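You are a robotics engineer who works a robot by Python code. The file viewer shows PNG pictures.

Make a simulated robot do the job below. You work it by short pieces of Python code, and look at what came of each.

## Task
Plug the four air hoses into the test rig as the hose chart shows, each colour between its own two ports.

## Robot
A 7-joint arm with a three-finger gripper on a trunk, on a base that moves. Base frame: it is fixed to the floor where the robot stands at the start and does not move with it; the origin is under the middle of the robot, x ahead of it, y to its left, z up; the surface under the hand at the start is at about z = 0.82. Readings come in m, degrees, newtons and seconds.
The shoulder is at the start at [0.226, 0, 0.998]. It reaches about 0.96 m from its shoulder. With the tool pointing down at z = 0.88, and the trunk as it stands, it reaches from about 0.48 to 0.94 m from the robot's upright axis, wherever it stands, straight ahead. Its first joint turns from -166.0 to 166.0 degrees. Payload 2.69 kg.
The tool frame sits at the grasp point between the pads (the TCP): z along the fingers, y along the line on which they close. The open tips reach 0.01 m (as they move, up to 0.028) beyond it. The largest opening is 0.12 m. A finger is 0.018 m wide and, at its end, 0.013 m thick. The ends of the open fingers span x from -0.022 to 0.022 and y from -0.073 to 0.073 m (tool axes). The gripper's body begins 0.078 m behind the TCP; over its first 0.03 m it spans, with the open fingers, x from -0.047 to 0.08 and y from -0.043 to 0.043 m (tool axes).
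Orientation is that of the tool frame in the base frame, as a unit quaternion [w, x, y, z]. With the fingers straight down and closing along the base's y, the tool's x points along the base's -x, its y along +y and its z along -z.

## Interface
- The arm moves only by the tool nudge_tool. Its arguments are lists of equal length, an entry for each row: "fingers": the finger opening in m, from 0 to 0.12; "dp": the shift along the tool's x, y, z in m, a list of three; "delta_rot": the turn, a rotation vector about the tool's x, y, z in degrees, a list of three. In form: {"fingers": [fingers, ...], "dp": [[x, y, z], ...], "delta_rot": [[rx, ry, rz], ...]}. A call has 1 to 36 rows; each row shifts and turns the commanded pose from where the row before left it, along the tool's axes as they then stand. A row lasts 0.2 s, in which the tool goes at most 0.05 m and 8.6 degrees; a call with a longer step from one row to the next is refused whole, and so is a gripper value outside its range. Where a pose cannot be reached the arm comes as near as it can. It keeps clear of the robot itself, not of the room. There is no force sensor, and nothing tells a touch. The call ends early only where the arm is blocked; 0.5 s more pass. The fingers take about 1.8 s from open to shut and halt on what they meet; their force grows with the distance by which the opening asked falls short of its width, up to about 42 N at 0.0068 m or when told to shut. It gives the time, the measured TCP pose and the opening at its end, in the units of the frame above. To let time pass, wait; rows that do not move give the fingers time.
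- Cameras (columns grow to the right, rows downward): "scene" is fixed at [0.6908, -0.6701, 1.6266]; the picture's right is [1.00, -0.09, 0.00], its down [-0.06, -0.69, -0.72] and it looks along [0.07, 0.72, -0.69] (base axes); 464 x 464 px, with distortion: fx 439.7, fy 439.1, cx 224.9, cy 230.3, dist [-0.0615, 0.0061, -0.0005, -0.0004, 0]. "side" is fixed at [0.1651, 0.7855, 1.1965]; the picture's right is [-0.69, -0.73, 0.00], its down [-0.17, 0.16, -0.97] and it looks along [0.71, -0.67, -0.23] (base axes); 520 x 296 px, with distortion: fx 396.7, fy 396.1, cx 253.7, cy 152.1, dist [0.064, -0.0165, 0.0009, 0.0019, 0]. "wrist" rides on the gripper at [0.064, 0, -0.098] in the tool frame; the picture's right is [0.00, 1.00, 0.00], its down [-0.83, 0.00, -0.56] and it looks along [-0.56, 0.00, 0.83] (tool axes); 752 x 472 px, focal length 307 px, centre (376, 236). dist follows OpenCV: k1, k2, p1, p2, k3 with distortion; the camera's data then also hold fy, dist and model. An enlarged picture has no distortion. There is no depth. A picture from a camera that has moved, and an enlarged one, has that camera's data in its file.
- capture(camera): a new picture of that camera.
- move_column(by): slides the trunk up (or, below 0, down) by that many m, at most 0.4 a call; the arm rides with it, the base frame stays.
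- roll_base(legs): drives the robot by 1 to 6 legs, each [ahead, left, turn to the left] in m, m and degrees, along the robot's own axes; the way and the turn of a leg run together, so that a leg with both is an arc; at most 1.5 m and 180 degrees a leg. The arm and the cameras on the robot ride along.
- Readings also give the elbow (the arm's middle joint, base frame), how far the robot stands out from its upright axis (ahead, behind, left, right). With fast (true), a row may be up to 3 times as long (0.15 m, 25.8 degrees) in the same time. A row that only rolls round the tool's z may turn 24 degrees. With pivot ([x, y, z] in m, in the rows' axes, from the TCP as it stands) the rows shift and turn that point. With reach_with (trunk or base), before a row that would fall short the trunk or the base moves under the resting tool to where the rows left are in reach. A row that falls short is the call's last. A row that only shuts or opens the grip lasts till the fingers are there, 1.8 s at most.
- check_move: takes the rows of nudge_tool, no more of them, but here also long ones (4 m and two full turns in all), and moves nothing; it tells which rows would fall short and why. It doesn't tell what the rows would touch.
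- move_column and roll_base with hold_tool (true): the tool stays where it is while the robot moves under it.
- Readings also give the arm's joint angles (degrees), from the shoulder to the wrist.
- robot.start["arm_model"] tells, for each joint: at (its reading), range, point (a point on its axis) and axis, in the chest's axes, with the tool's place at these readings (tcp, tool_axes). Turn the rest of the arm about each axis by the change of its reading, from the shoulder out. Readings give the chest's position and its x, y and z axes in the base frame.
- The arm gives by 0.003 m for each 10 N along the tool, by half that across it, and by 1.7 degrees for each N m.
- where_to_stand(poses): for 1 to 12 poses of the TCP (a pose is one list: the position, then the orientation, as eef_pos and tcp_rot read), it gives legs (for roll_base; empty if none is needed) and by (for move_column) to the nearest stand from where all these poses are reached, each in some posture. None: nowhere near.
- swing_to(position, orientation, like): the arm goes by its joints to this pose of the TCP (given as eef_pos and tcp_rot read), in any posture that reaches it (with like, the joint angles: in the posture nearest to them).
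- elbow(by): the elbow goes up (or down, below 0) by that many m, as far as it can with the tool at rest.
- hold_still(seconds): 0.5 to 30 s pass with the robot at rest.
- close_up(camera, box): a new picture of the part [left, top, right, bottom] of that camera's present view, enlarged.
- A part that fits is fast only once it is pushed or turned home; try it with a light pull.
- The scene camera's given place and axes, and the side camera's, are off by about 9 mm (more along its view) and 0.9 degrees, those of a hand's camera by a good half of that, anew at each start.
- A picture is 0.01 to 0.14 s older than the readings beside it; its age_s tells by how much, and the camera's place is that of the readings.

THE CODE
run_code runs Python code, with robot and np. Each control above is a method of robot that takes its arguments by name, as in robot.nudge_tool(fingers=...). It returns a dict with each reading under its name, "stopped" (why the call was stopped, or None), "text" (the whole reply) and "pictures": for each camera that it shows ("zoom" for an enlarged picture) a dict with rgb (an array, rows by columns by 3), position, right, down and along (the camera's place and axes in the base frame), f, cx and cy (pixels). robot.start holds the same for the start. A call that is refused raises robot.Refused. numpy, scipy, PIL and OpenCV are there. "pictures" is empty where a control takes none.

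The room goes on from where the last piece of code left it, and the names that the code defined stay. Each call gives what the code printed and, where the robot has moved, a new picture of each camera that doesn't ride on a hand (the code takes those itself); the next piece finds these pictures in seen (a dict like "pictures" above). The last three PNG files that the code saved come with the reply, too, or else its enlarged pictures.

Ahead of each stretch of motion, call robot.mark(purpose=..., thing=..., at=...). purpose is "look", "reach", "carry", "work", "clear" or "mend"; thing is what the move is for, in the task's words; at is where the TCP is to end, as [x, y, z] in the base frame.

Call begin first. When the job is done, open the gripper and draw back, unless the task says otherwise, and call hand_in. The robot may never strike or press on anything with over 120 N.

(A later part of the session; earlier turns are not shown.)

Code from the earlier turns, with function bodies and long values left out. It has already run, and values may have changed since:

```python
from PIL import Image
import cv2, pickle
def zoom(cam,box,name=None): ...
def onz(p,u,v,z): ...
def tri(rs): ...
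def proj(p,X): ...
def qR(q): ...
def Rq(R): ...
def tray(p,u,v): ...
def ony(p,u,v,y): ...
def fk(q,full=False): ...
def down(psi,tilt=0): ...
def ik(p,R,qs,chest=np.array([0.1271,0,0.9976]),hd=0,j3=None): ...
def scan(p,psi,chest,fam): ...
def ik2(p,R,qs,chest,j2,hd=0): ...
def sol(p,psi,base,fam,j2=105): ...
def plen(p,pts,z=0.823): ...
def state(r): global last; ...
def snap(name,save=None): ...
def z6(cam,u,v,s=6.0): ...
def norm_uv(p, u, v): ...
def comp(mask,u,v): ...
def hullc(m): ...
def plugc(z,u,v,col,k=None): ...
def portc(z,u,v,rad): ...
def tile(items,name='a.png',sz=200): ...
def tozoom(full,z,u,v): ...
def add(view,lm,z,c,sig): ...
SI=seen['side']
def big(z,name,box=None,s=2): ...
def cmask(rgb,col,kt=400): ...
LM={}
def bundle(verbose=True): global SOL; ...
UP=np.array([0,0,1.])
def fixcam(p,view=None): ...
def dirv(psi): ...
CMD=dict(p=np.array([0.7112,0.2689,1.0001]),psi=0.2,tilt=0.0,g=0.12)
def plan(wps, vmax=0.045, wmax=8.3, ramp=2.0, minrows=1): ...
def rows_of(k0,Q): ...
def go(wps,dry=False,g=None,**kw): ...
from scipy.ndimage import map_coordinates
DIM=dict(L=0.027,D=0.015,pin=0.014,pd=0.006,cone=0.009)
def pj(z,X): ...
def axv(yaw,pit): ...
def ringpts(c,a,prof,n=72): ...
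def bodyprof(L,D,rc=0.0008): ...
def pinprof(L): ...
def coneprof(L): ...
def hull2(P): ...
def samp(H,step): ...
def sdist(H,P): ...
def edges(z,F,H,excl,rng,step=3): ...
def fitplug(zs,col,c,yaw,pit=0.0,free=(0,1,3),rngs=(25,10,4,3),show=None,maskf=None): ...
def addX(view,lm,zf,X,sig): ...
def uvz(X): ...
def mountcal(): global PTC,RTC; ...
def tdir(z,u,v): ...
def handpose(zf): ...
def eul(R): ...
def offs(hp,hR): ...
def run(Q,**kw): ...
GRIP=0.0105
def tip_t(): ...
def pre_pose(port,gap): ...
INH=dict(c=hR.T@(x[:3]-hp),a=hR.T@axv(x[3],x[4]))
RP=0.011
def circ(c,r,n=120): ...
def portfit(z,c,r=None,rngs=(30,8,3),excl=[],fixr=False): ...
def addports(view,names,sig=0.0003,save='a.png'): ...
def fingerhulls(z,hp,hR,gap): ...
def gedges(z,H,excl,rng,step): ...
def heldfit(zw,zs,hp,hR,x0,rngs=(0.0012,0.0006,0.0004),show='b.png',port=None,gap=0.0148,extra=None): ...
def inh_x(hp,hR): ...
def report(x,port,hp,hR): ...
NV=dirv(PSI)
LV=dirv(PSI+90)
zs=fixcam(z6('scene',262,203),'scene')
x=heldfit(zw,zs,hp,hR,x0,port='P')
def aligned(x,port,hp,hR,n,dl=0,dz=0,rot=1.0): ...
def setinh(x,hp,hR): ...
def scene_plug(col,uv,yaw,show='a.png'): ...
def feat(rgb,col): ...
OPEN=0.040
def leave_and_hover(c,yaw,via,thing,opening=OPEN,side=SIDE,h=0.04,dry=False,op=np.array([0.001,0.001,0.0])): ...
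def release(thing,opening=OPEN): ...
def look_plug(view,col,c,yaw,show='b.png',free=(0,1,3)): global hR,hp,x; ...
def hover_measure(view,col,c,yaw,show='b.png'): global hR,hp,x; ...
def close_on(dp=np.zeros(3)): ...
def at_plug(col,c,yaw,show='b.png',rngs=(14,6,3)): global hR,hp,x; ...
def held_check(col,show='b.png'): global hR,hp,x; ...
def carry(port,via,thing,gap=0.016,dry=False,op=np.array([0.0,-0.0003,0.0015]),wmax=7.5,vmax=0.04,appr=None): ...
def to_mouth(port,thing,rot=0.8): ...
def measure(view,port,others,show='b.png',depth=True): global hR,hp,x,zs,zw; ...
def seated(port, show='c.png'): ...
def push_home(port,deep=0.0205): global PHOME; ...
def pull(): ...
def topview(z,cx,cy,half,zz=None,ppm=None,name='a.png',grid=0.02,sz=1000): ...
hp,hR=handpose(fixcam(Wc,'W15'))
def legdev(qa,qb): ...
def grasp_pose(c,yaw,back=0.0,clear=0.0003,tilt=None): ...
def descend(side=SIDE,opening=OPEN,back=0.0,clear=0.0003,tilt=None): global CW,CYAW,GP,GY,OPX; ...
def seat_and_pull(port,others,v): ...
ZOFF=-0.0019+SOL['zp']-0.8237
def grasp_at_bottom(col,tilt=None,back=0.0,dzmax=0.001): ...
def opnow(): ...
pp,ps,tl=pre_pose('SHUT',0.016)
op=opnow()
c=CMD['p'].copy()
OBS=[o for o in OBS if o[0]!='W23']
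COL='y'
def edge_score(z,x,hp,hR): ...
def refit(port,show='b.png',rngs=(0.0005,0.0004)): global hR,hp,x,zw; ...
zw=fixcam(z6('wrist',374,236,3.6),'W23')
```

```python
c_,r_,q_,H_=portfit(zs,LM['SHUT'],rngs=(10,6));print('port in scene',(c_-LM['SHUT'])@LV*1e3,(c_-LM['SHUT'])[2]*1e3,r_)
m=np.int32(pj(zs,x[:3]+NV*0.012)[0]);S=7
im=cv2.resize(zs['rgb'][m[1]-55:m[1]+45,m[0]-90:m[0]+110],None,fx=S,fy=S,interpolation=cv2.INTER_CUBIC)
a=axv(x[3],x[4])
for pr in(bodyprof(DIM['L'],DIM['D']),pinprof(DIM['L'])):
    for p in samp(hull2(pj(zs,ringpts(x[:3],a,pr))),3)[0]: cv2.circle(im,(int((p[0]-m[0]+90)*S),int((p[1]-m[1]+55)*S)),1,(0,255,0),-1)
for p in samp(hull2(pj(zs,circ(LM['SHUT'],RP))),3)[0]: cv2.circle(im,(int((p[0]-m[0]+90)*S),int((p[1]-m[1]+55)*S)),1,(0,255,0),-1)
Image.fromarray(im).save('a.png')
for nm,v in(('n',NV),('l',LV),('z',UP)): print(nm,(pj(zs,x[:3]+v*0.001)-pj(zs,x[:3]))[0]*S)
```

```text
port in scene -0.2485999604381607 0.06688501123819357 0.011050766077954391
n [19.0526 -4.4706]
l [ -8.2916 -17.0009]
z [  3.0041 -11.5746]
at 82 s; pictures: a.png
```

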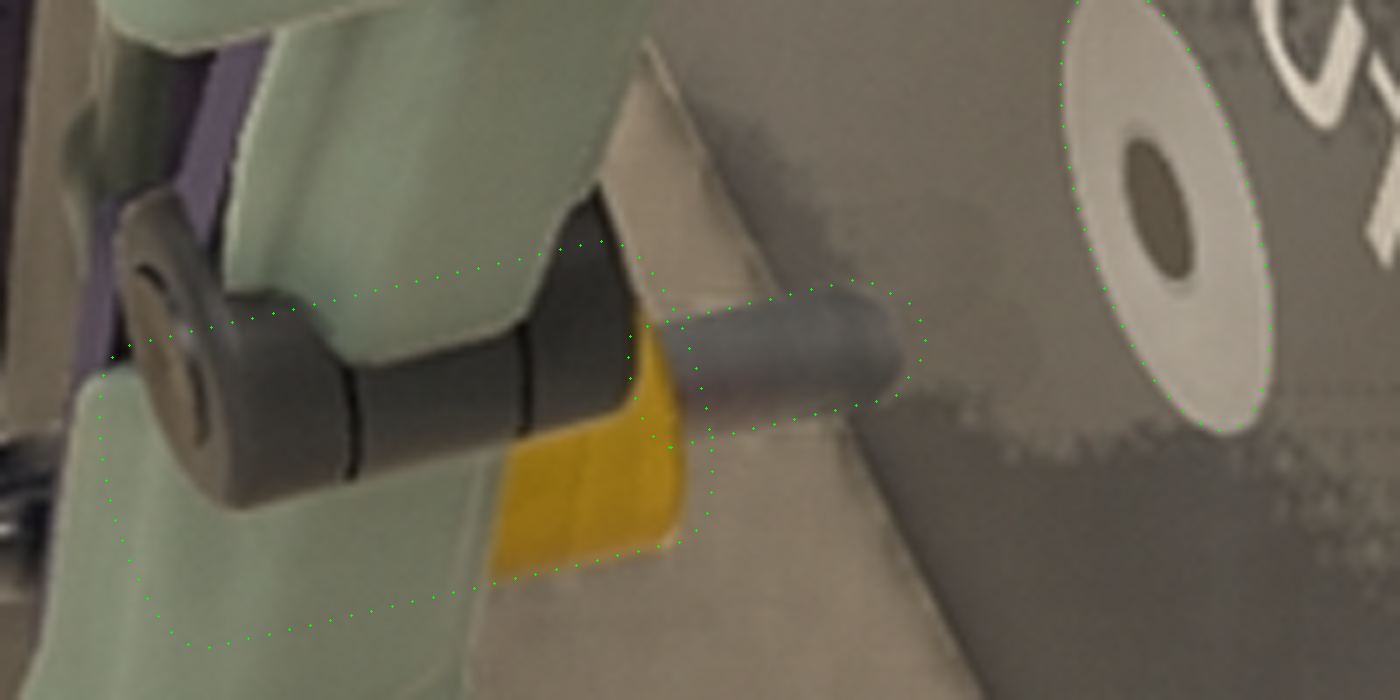

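```python
def side_overlay(port,name='a.png',S=9):
    zi=fixcam(z6('side',*proj(fixcam(SI,'side'),LM[port]-NV*0.01)),'side')
    c_,r_,q_,H_=portfit(zi,LM[port],rngs=(10,6));print('port in side',np.round([(c_-LM[port])@LV*1e3,(c_-LM[port])[2]*1e3],2),round(r_,4),q_)
    m=np.int32(pj(zi,LM[port]-NV*0.012)[0]);im=cv2.resize(zi['rgb'][m[1]-35:m[1]+35,m[0]-60:m[0]+60],None,fx=S,fy=S,interpolation=cv2.INTER_CUBIC);a=axv(x[3],x[4])
    for H in[hull2(pj(zi,ringpts(x[:3],a,pr))) for pr in(bodyprof(DIM['L'],DIM['D']),pinprof(DIM['L']))]+[hull2(pj(zi,circ(LM[port],RP)))]:
        for p in samp(H,1.5)[0]: cv2.circle(im,(int((p[0]-m[0]+60)*S),int((p[1]-m[1]+35)*S)),1,(0,255,0),-1)
    Image.fromarray(im).save(name);print({nm:np.round((pj(zi,x[:3]+v*0.001)-pj(zi,x[:3]))[0]*S,1).tolist() for nm,v in(('n',NV),('l',LV),('z',UP))})
side_overlay('SHUT')
```

```text
port in side [-0.14 -0.09] 0.011 1.0
{'n': [-15.0, -2.7], 'l': [-8.2, 3.5], 'z': [0.6, -16.3]}
at 82 s; pictures: a.png
```

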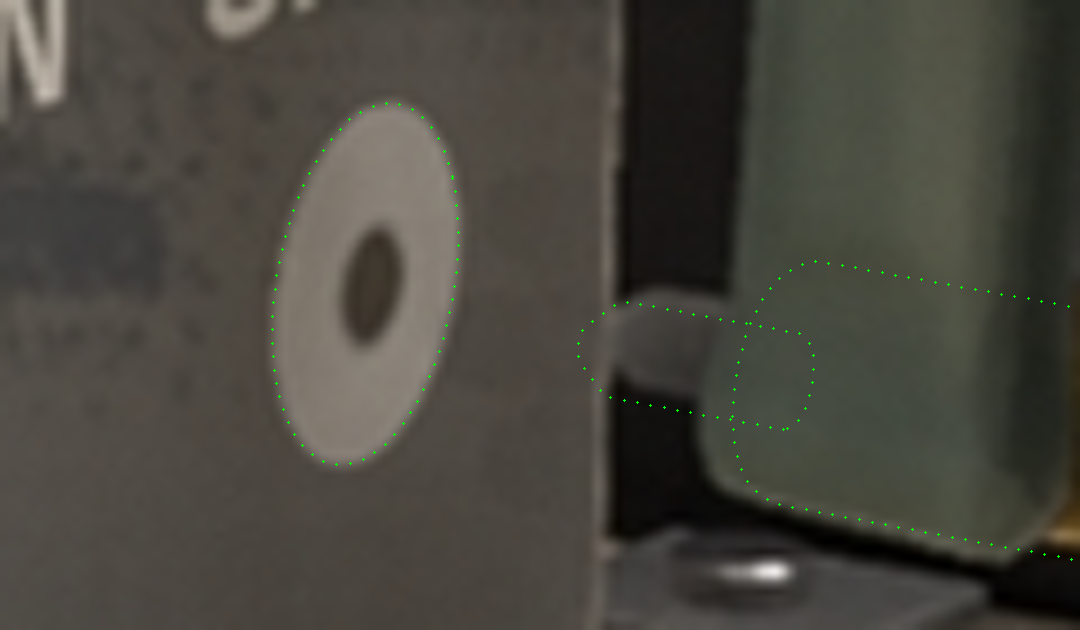

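```python
dd=-NV*0.0017+UP*0.0011;x[:3]+=dd;hp=hp+dd;report(x,'SHUT',hp,hR)
to_mouth('SHUT','yellow hose, plug into JAWS SHUT')
def refit(port,show='b.png',rngs=(0.001,0.0006,0.0004),shift=None):
    global x,hp,hR,zw
    hp,hR=handpose(zw);x0=heldfit(zw,None,hp,hR,inh_x(hp,hR),port=port,show=show,rngs=(0.002,0.001,0.0005))
    los=LM[port]-zw['position'];los/=np.linalg.norm(los);ss=np.arange(-0.002,0.0041,0.00025)
    sc=np.array([edge_score(zs,np.r_[x0[:3]+los*s,x0[3:]],hp+los*s,hR) for s in ss]);inside=((x0[:3]-LM[port])@NV)>-0.02
    tot=(sc[:,0]+(0 if inside else sc[:,1]))*np.exp(-0.5*((ss-0.0012)/0.002)**2);s=ss[int(np.argmax(tot))] if shift is None else shift;print('depth shift %.2f mm (body %.2f, pin %.2f)'%(s*1e3,ss[sc[:,0].argmax()]*1e3,ss[sc[:,1].argmax()]*1e3))
    zw=dict(zw);zw['position']=zw['position']+los*s;hp,hR=handpose(zw);x0[:3]+=los*s;report(x0,port,hp,hR)
    x=heldfit(zw,zs,hp,hR,x0,port=port,show=show,rngs=rngs);return report(x,port,hp,hR)
d=measure('W24','SHUT',['VAC']);side_overlay('SHUT')
```

```text
tip-port mm: n -15.75 l -2.35 z -0.86 yaw err -0.62 pitch -0.04 in hand [-0.0117 -0.0001  0.0239] [-0.9976 -0.0125  0.0677]
t 83.2 pos [ 0.9133 -0.1926  0.8896] psi 10.10 z-axis [ 0.0673  0.01   -0.9977] gap 0.0149 q [-31.6, 106.7, 86.0, 96.8, -103.3, -90.9, -76.1] elbow [0.72, 0.1173, 1.1044] base [0.1829, -0.0279, 0.4] chest [0.3074, -0.0308, 0.9987] stopped None
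   rows 4 meas-cmd mm [ 0.7146 -0.2921 -2.058 ]
   SHUT d mm [-0.23 -1.28] r 11.048 inl 0.98
   VAC d mm [-0.97 -1.59] r 11.094 inl 0.88
hand [ 0.9131 -0.1927  0.8906] [10.15  3.91 -0.05]
depth shift 2.00 mm (body 2.25, pin 2.50)
tip-port mm: n -1.50 l 1.05 z -1.25 yaw err -0.16 pitch -0.74 in hand [-0.0112 -0.0001  0.023 ] [-0.9966 -0.0113  0.0811]
tip-port mm: n -1.13 l 1.01 z -1.81 yaw err -0.19 pitch -0.63 in hand [-0.0115 -0.0001  0.0236] [-0.9968 -0.0119  0.0791]
port in side [-0.06 -0.09] 0.011 1.0
{'n': [-14.8, -2.7], 'l': [-8.3, 3.5], 'z': [0.6, -16.3]}
at 83 s; pictures: scene, side, w.png, b.png, a.png
```

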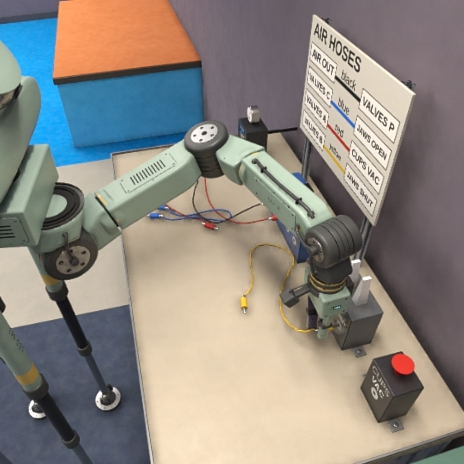

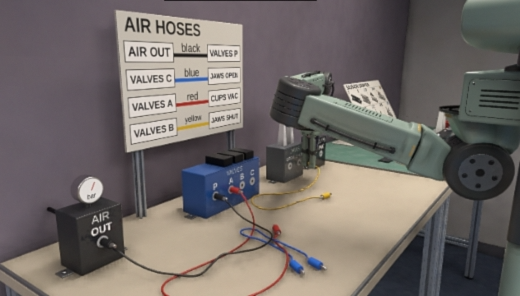

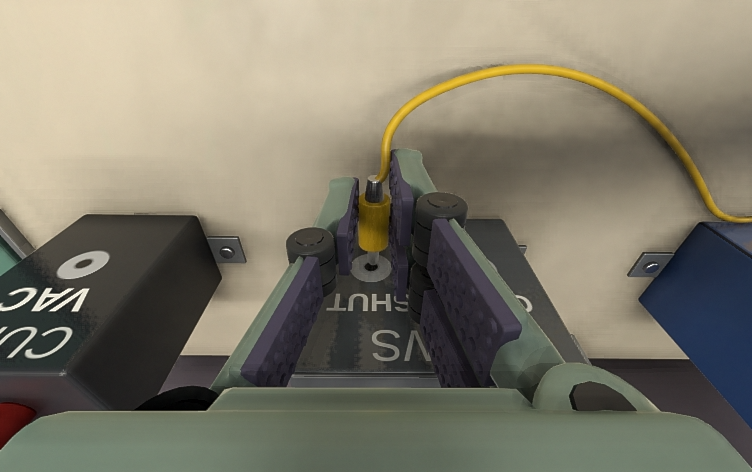

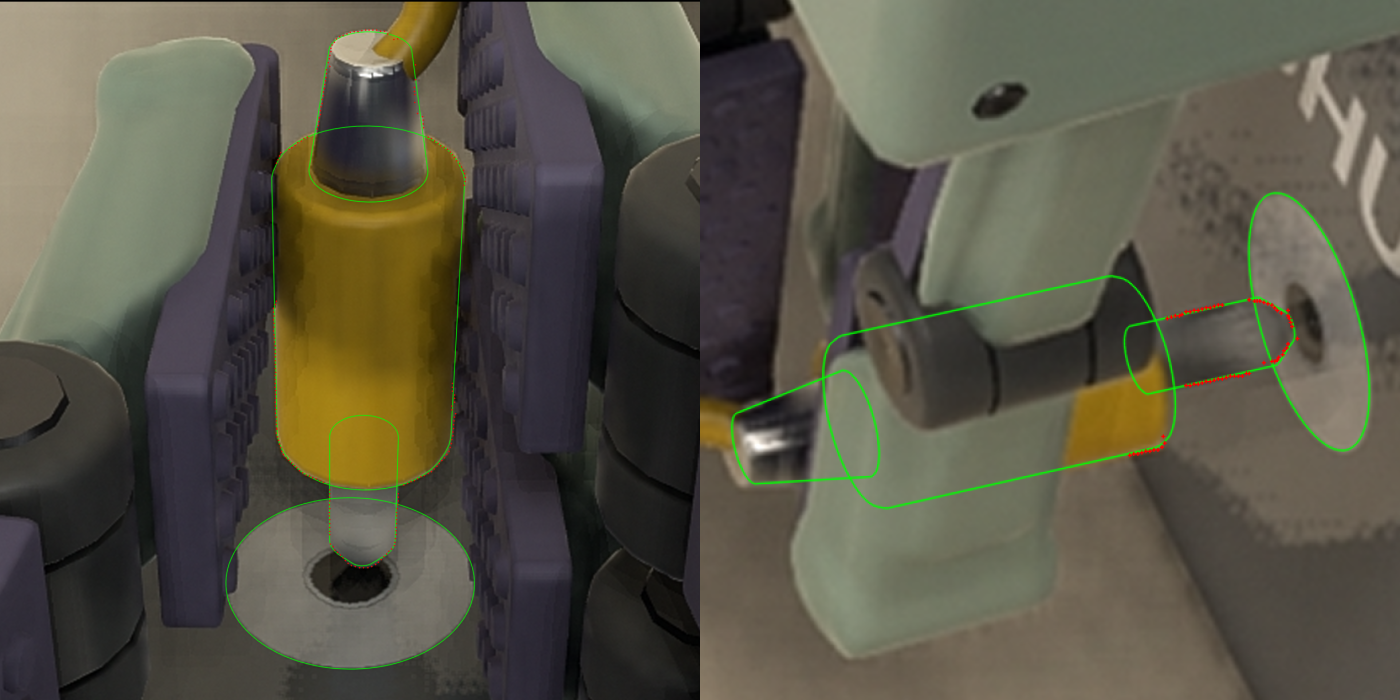

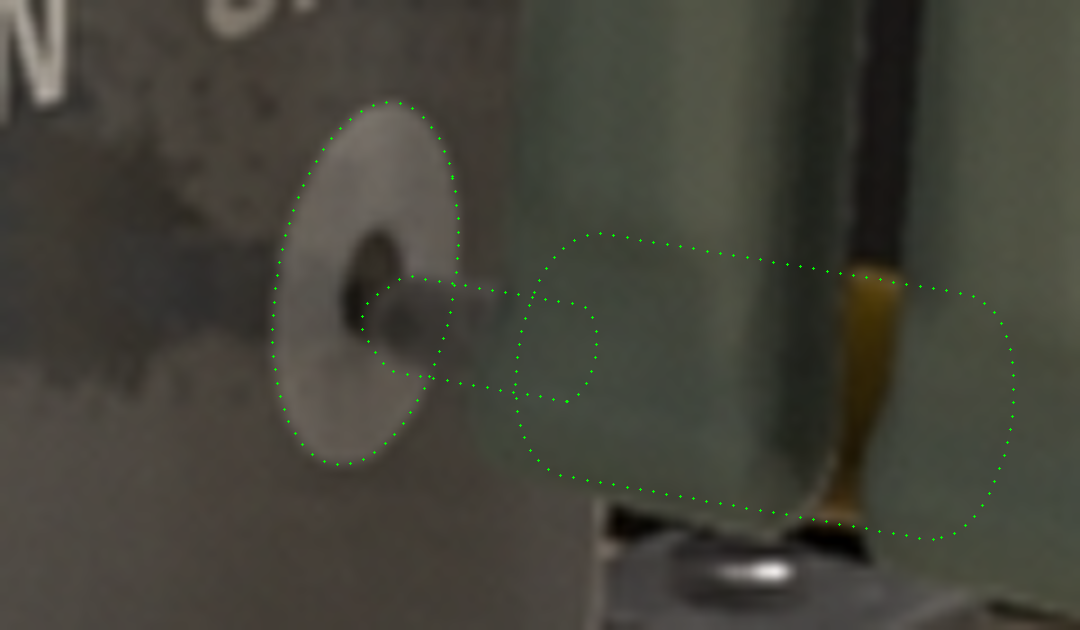

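```python
dd=-NV*0.0006+UP*0.0006;x[:3]+=dd;hp=hp+dd;report(x,'SHUT',hp,hR)
def push_home(port,deep=0.0205):
    global PHOME
    setinh(x,hp,hR);p0,ps,tl=aligned(x,port,hp,hR,0.0,rot=0);e0=np.array(last['eef_pos'])-CMD['p']
    n0=(p0-CMD['p'])@NV;first=p0-NV*min(n0,0.0015)
    r=run(np.array([np.r_[p,ps,GRIP,tl] for p in(first,p0+NV*0.0025,p0+NV*0.0075)]))
    lag=-(np.array(r['eef_pos'])-CMD['p']-e0)@NV;print('lag at 7.5 mm: %.1f'%(lag*1e3))
    if lag>0.005: print('NOT ENTERED');return False
    r=run(np.array([np.r_[p0+NV*k,ps,GRIP,tl] for k in(0.013,0.0175,deep)]));PHOME=p0+NV*0.0138
    print('lag at end: %.1f'%(-(np.array(r['eef_pos'])-CMD['p']-e0)@NV*1e3));return True
seat_and_pull('SHUT',['VAC'],'W25')
big(z6('side',295,150),'c.png')
```

```text
tip-port mm: n -1.73 l 1.01 z -1.21 yaw err -0.19 pitch -0.63 in hand [-0.0115 -0.0001  0.0236] [-0.9968 -0.0119  0.0791]
t 84.1 pos [ 0.9202 -0.1916  0.8934] psi 10.10 z-axis [ 0.0592  0.0112 -0.9982] gap 0.0149 q [-30.9, 106.4, 86.1, 94.9, -103.4, -91.5, -74.8] elbow [0.7212, 0.1143, 1.1071] base [0.1828, -0.0279, 0.4] chest [0.307, -0.0308, 0.9987] stopped None
   rows 3 meas-cmd mm [-1.6503  0.1576  0.5297]
lag at 7.5 mm: 2.3
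t 85.0 pos [ 0.9295 -0.1919  0.893 ] psi 10.09 z-axis [ 0.0509  0.0145 -0.9986] gap 0.0149 q [-29.9, 106.0, 86.4, 92.2, -103.3, -92.3, -73.1] elbow [0.7247, 0.1115, 1.0983] base [0.1828, -0.0279, 0.4] chest [0.3086, -0.0297, 0.998] stopped None
   rows 3 meas-cmd mm [-5.1663 -2.3219  0.1297]
lag at end: 6.1
   SHUT d mm [ -19.45 -112.58] r 120.241 inl 1.00
   (not used)
   VAC d mm [ 1.38 -0.25] r 10.985 inl 0.90
hand [ 0.9294 -0.1909  0.8922] [9.99 2.89 0.1 ]
depth shift 1.25 mm (body 1.50, pin -2.00)
tip-port mm: n 13.22 l -0.31 z -0.16 yaw err -0.73 pitch -4.03 in hand [-0.0106 -0.0001  0.0222] [-0.9925 -0.0189  0.1204]
tip-port mm: n 13.53 l -0.29 z -0.20 yaw err -0.67 pitch -3.19 in hand [-0.0109 -0.0001  0.0226] [-0.9942 -0.0178  0.1059]
t 85.5 pos [ 0.9284 -0.1908  0.8923] psi 10.23 z-axis [ 0.0674  0.01   -0.9977] gap 0.0149 q [-30.5, 106.1, 86.1, 93.7, -102.5, -91.6, -74.1] elbow [0.724, 0.1133, 1.101] base [0.1832, -0.0279, 0.4] chest [0.309, -0.0309, 0.997] stopped None
   rows 2 meas-cmd mm [ 2.3105  0.2367 -0.5703]
   SHUT d mm [ 0.55 -1.84] r 10.988 inl 0.96
   VAC d mm [-1.36 -2.04] r 11.163 inl 0.91
hand [ 0.9283 -0.1909  0.8922] [10.22  4.   -0.02]
depth shift 2.25 mm (body 3.50, pin -0.50)
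tip-port mm: n 13.13 l 0.01 z 0.17 yaw err -0.49 pitch -2.66 in hand [-0.0104 -0.      0.0219] [-0.9931 -0.0183  0.116 ]
tip-port mm: n 13.73 l -0.04 z -0.17 yaw err -0.56 pitch -1.46 in hand [-0.0109 -0.0001  0.0228] [-0.9953 -0.0195  0.0952]
after pull n = 13.73
at 86 s; pictures: scene, side, w.png, b.png, c.png
```

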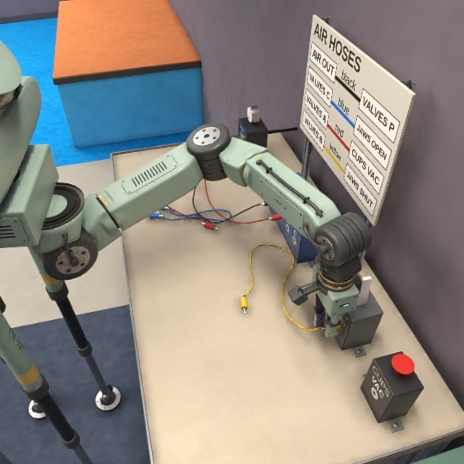

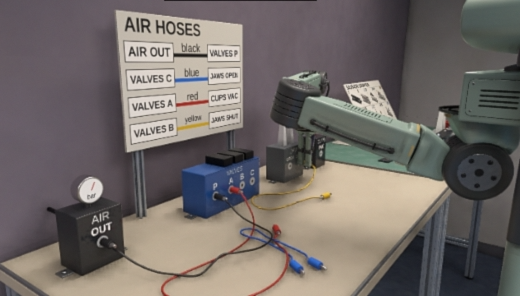

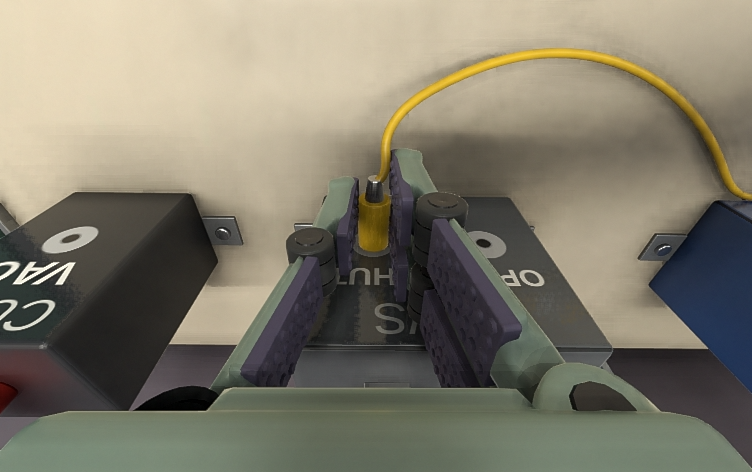

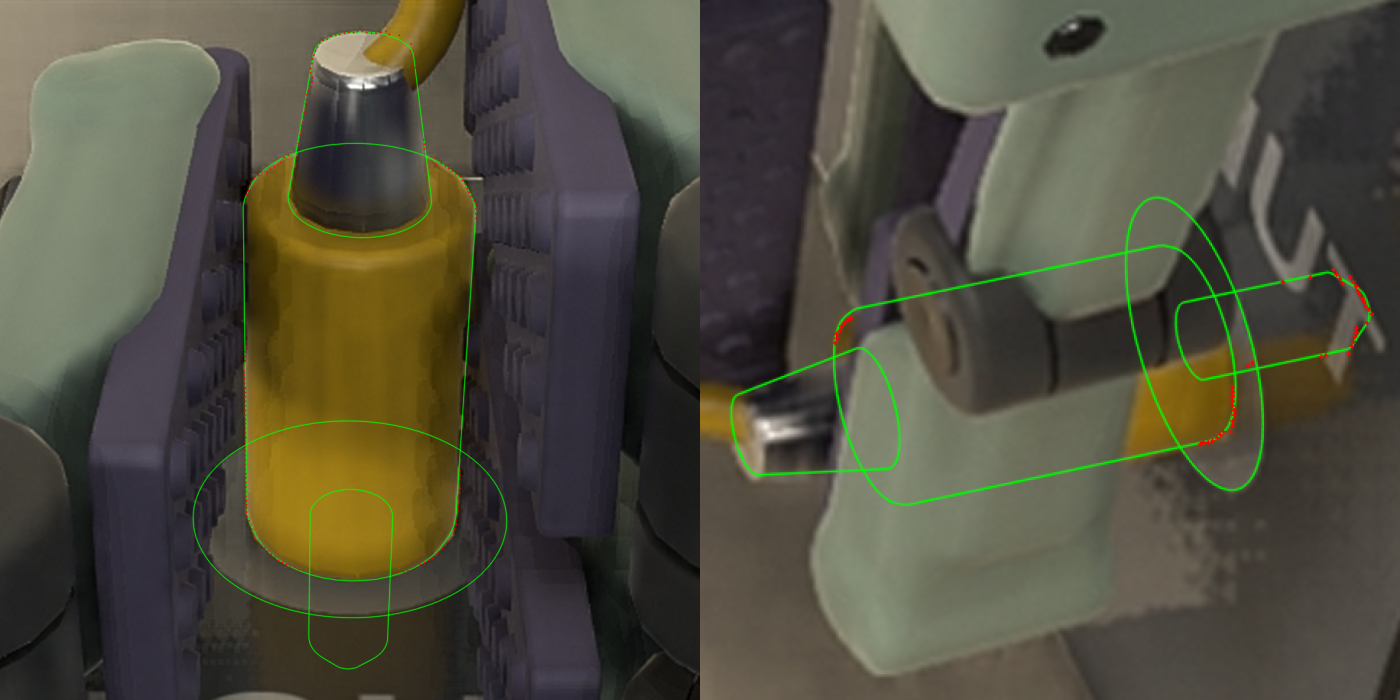

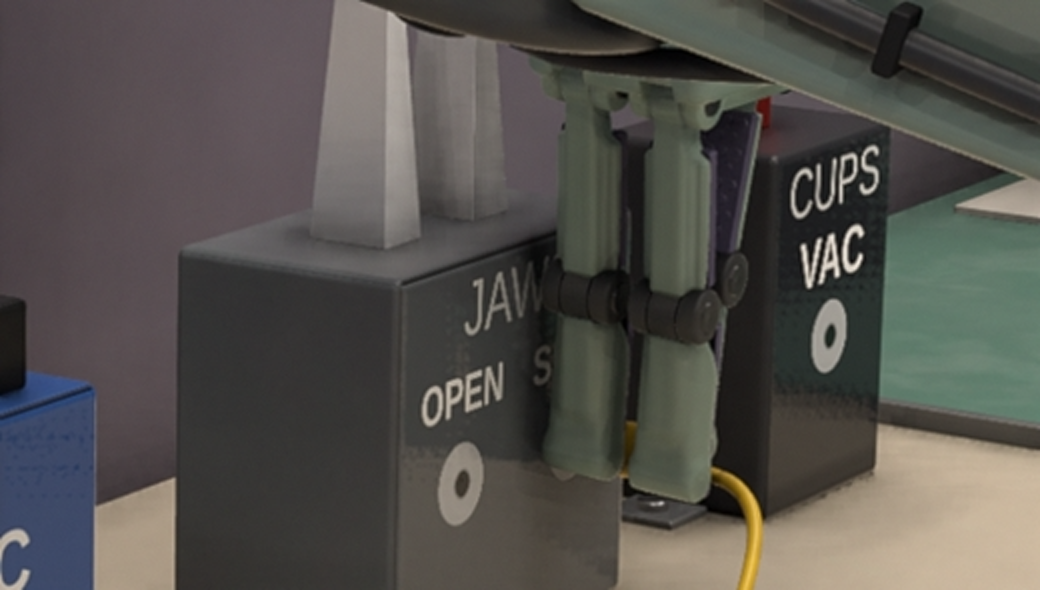

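```python
ZOFF=-0.0019+SOL['zp']-0.8237;print(ZOFF)
cy1,yy1=scene_plug('y',(243.5,302),-100,show='a.png')
release('yellow hose, plug in JAWS SHUT')
r=leave_and_hover(cy1,yy1,[(np.array([0.82,-0.13,0.94]),-50,OPEN)],'yellow hose, second plug',op=np.array([0,0,-ZOFF+0.001]),h=0.035)
cy1b=cy1.copy()
hover_measure('W26','y',cy1,yy1)
```

```text
-3.163240585069005e-05
y [ 0.7736 -0.0829  0.8256] -92.3837727126431
t 86.3 pos [ 0.9252 -0.1908  0.8922] psi 10.22 z-axis [ 0.0692  0.0122 -0.9975] gap 0.0398 q [-30.7, 106.1, 86.0, 94.2, -102.4, -91.5, -74.5] elbow [0.722, 0.1145, 1.0995] base [0.1829, -0.0279, 0.4] chest [0.3085, -0.0309, 0.9971] stopped None
   rows 1 meas-cmd mm [-0.8895  0.2367 -0.6703]
t 90.0 pos [ 0.7783 -0.074   0.8853] psi -92.36 z-axis [-0.     -0.0693 -0.9976] gap 0.0398 q [-58.8, 94.4, 72.1, 125.8, -105.8, -98.1, 22.9] elbow [0.6234, 0.2586, 1.0398] base [0.1829, -0.0279, 0.4] chest [0.3094, -0.0315, 1.0006] stopped None
   rows 16 meas-cmd mm [-1.6999 -1.7019 -0.164 ]
z est [0.8853 0.886  0.8858] size says dz 1.6 spread [0. 0.]
plug [ 0.7729 -0.0832  0.8256] yaw -92.09 vs expected [-0.6752 -0.3262  0.    ] in tool [-0.0052 -0.0054  0.0606] hand [ 0.7786 -0.074   0.8857] [-92.36   4.03   0.09]
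at 90 s; pictures: scene, side, a.png, w.png, b.png
```

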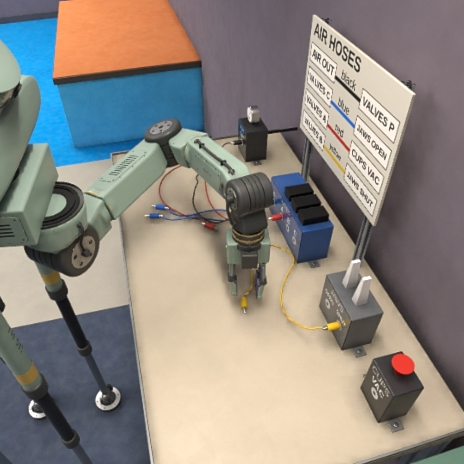

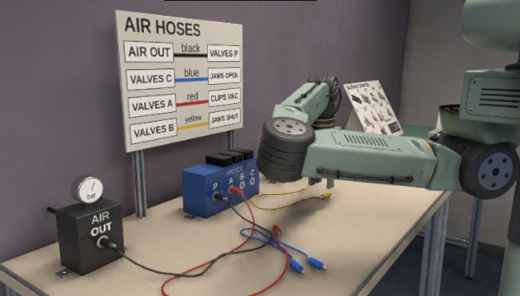

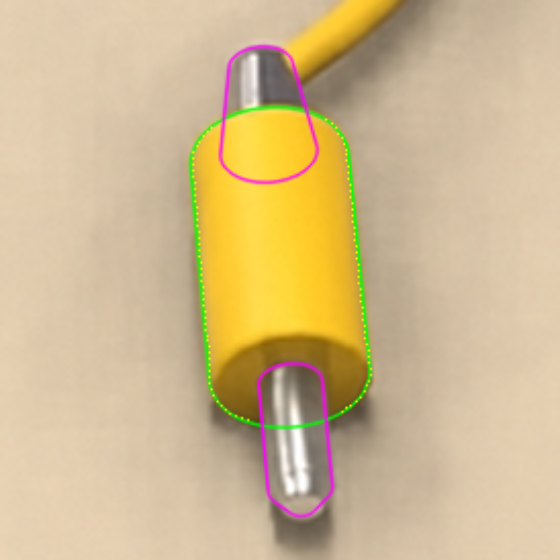

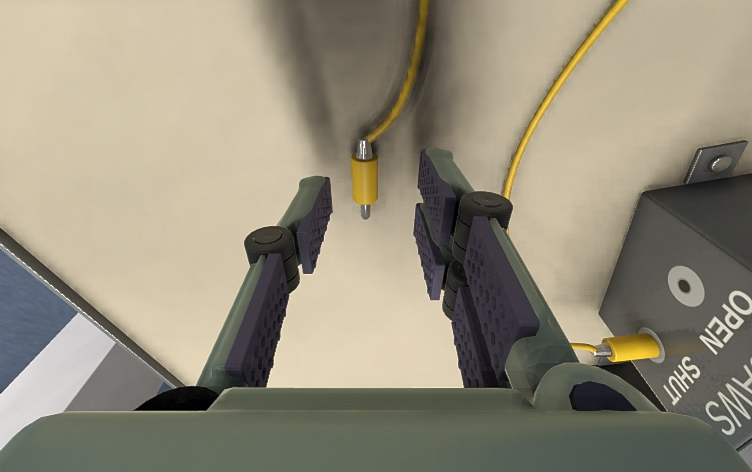

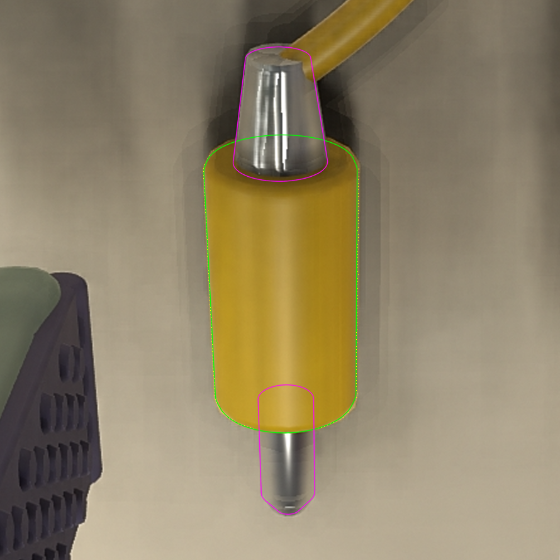

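```python
r=descend(clear=0.0008)
grasp_at_bottom('y')
z=fixcam(zoom('scene',[150,170,380,380]),'scene');_=topview(z,0.78,0.02,0.3,zz=0.82,name='c.png',grid=0.05)
```

```text
wanted in tool [-0.0092  0.      0.0246]
t 91.1 pos [ 0.7785 -0.0699  0.8493] psi -92.19 z-axis [ 0.0001 -0.0693 -0.9976] gap 0.0398 q [-59.7, 92.6, 76.2, 127.3, -101.9, -95.7, 23.4] elbow [0.6211, 0.2623, 1.0184] base [0.1829, -0.0279, 0.4] chest [0.3079, -0.0315, 0.9947] stopped None
   rows 4 meas-cmd mm [-2.1721  0.9511  0.1069]
spread [0.   0.   0.01] in tool [-0.0093 -0.0064  0.0232] yaw rel 0.06 hand [ 0.7802 -0.0716  0.8495] [-92.38   3.85   0.24]
shift mm [-6.3559  0.2654  0.    ]
t 91.8 pos [ 0.7742 -0.071   0.8492] psi -92.37 z-axis [ 0.0057 -0.0666 -0.9978] gap 0.0153 q [-60.1, 92.6, 76.0, 128.5, -101.9, -95.6, 22.7] elbow [0.6189, 0.2639, 1.0204] base [0.1829, -0.0279, 0.4] chest [0.3081, -0.0315, 0.9947] stopped None
   rows 2 meas-cmd mm [-0.1162 -0.4143  0.0069]
[[-6.3, -0.1, 22.1], [-11.2, -0.1, 22.4], [-11.3, -0.1, 22.4], [-11.3, -0.1, 22.4], [-11.3, -0.1, 22.4]]
{'c': array([-0.0112, -0.0001,  0.0224]), 'a': array([-0.9978,  0.0028,  0.0659])} hand [ 0.7743 -0.0719  0.8489] [-92.36   3.78   0.46]
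at 92 s; pictures: scene, side, a.png, b.png, c.png
```

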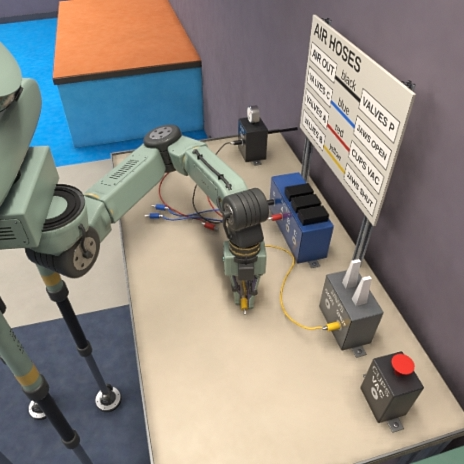

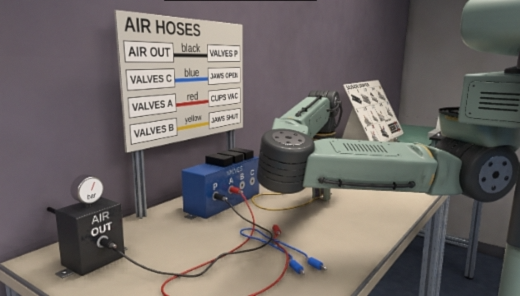

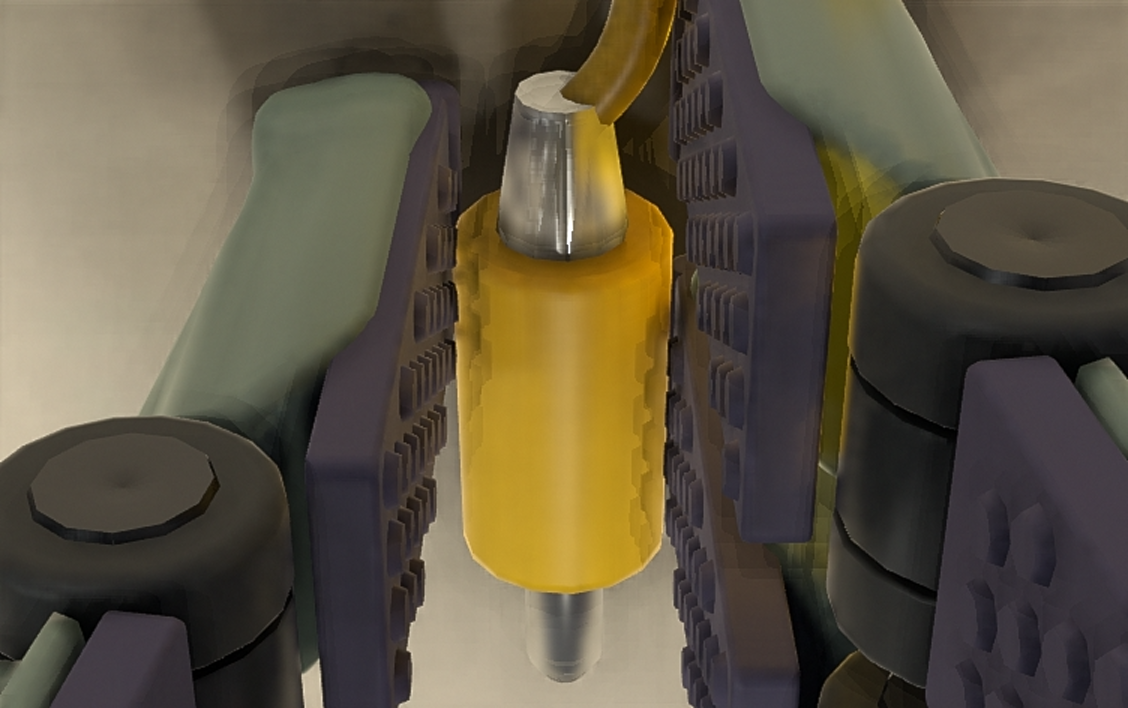

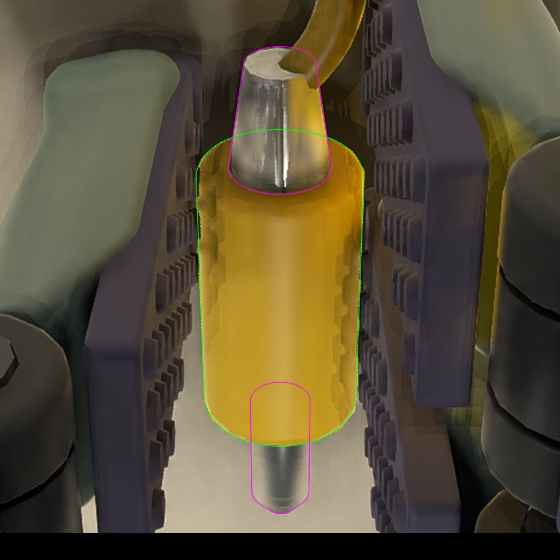

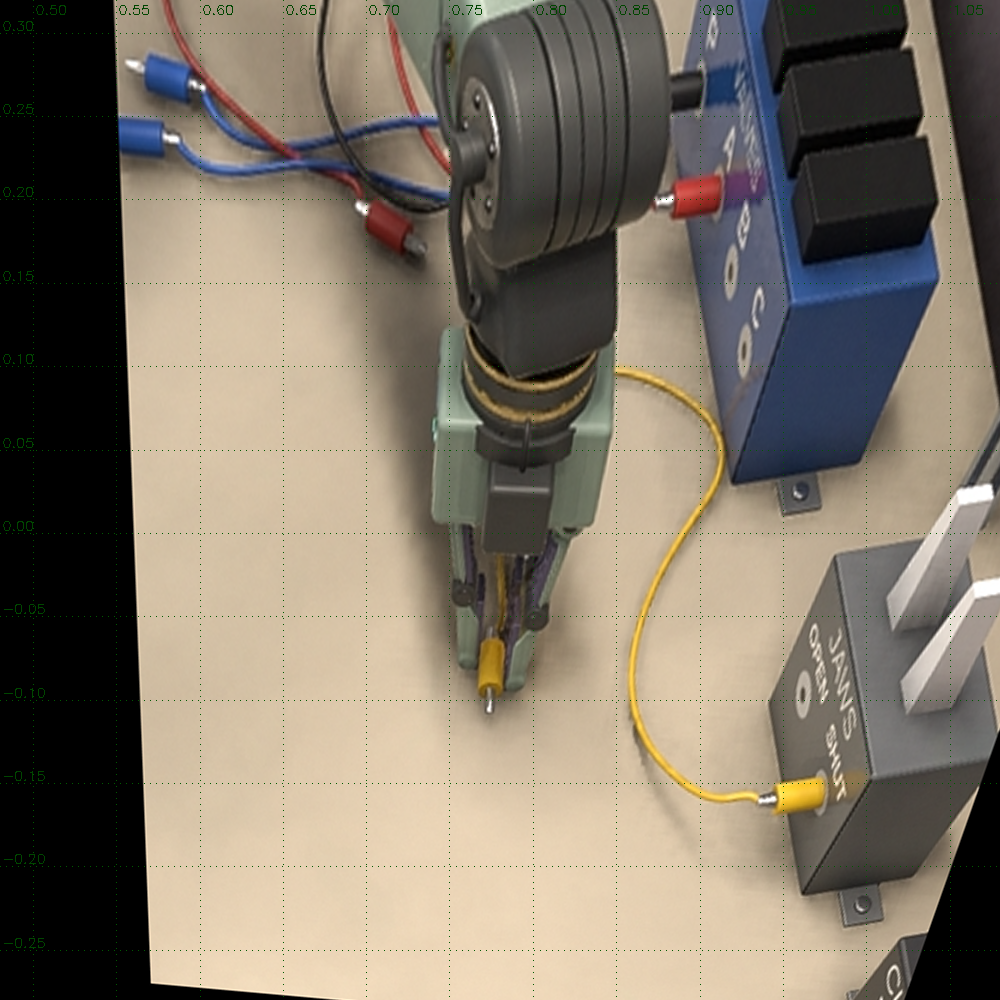

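```python
INH['c']=INH['c']+[-0.0003,0,0.0005]
via=[(np.array([0.765,-0.03,0.96]),-75,GRIP),(np.array([0.755,0.08,1.04]),-42,GRIP),(np.array([0.765,0.125,1.0]),-14,GRIP)]
Q=carry('B',via,'',dry=True,op=opnow(),appr=-NV*0.035+UP*0.025+LV*0.006)
r=carry('B',via,'yellow hose, plug to VALVES B',op=opnow(),appr=-NV*0.035+UP*0.025+LV*0.006,vmax=0.035)
d=measure('W27','B',['C'])
z=fixcam(zoom('scene',[150,170,380,380]),'scene');_=topview(z,0.78,0.02,0.3,zz=0.82,name='c.png',grid=0.05)
```

```text
17 rows every row is in reach
t 95.9 pos [0.8501 0.0997 0.891 ] psi 9.42 z-axis [ 0.0694  0.0097 -0.9975] gap 0.015 q [-75.3, 108.2, 82.2, 112.0, -106.8, -87.5, -47.4] elbow [0.5303, 0.2896, 1.1118] base [0.1829, -0.0279, 0.4] chest [0.3098, -0.0305, 0.9958] stopped None
   rows 18 meas-cmd mm [1.2528 2.1136 0.7097]
   B d mm [-0.49 -0.24] r 10.971 inl 0.97
   C d mm [2.28 0.21] r 13.805 inl 0.56
   (not used)
hand [0.8498 0.0973 0.8898] [9.43 3.95 0.03]
depth shift 1.50 mm (body 2.00, pin 1.75)
tip-port mm: n -14.96 l -0.94 z -0.64 yaw err -0.77 pitch -0.07 in hand [-0.0114 -0.0001  0.0224] [-0.9975 -0.0097  0.07  ]
tip-port mm: n -14.89 l -0.98 z -1.00 yaw err -0.87 pitch -0.44 in hand [-0.0115 -0.0001  0.0226] [-0.997  -0.0113  0.0765]
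at 96 s; pictures: scene, side, w.png, b.png, c.png
```

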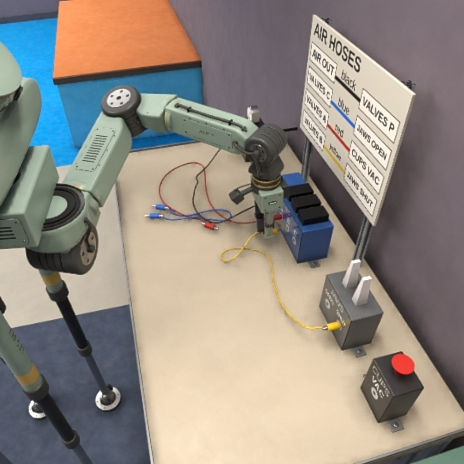

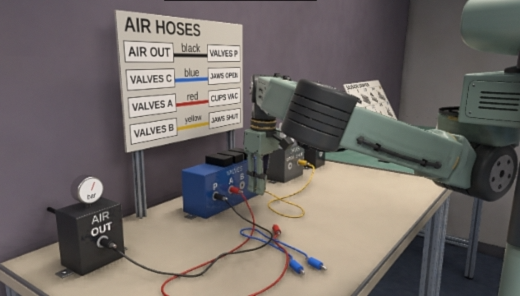

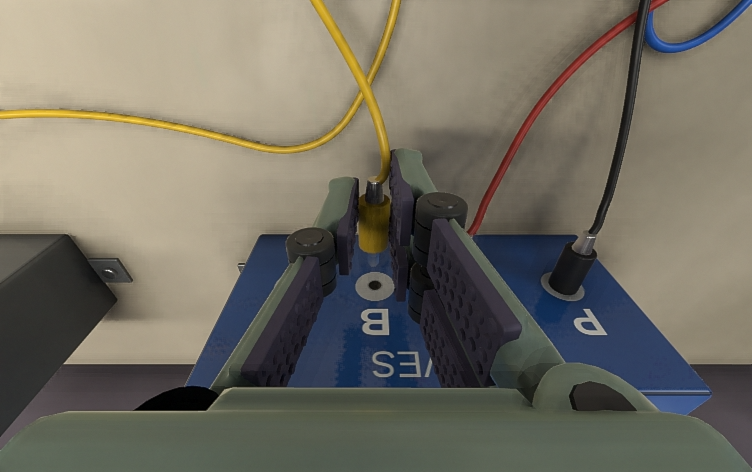

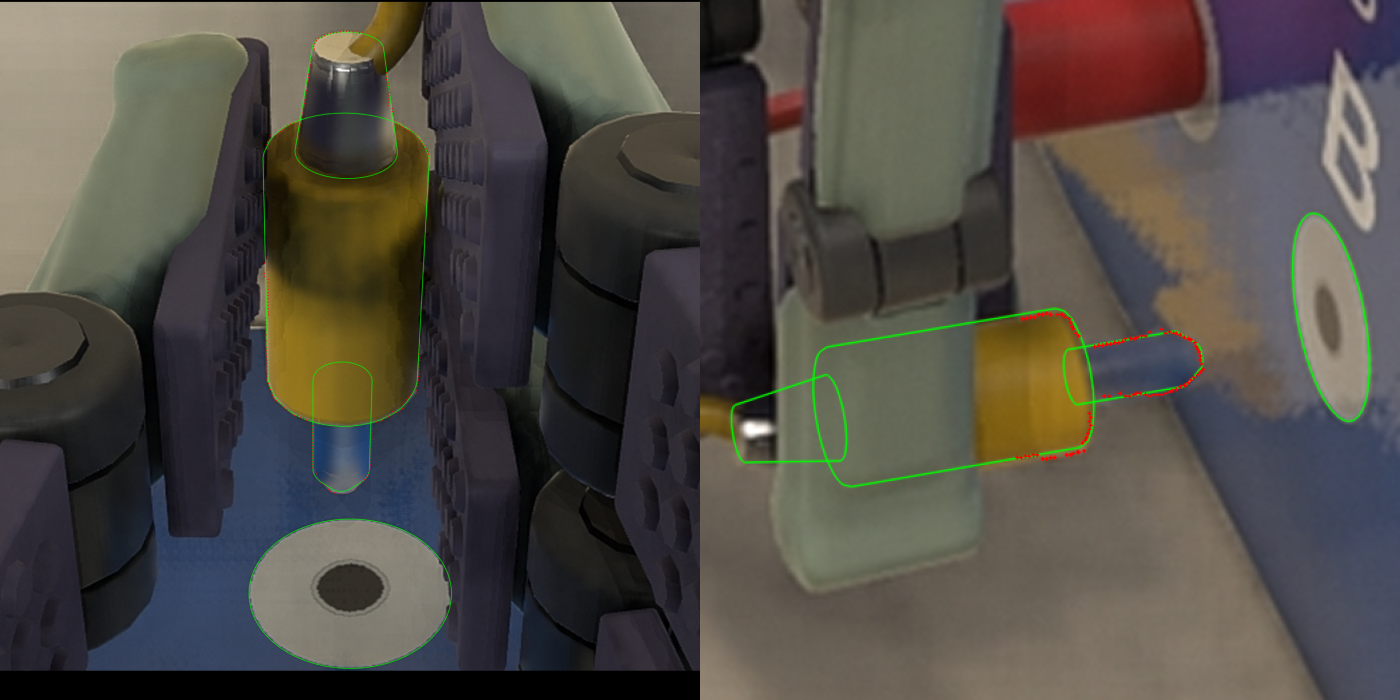

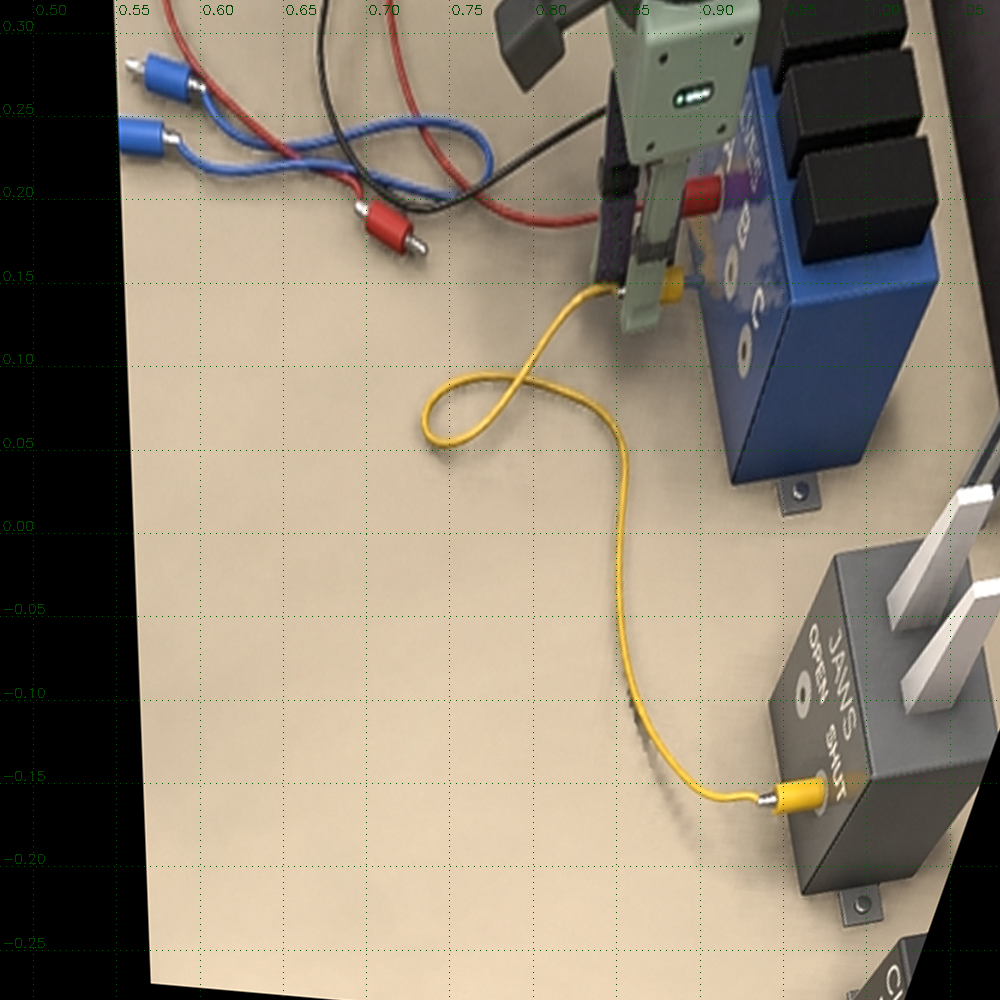

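```python
to_mouth('B','yellow hose, plug into VALVES B')
d=measure('W28','B',[])
```

```text
t 96.9 pos [0.8608 0.1005 0.8912] psi 9.87 z-axis [ 0.0673  0.0098 -0.9977] gap 0.015 q [-73.8, 107.9, 82.7, 109.5, -106.5, -87.9, -46.8] elbow [0.5394, 0.2856, 1.1097] base [0.1829, -0.0279, 0.4] chest [0.3098, -0.0305, 0.9958] stopped None
   rows 4 meas-cmd mm [-0.0459  0.3715  0.1573]
   B d mm [-0.07  1.2 ] r 10.894 inl 0.98
hand [0.8613 0.1    0.8908] [ 9.69  3.83 -0.  ]
depth shift 1.50 mm (body 2.25, pin 1.75)
tip-port mm: n -3.33 l -0.04 z 0.20 yaw err -0.53 pitch -0.13 in hand [-0.0114 -0.0001  0.0224] [-0.9976 -0.01    0.069 ]
tip-port mm: n -3.08 l -0.05 z -0.09 yaw err -0.51 pitch 0.30 in hand [-0.0116 -0.0001  0.0229] [-0.9981 -0.0096  0.0615]
at 97 s; pictures: scene, side, w.png, b.png
```

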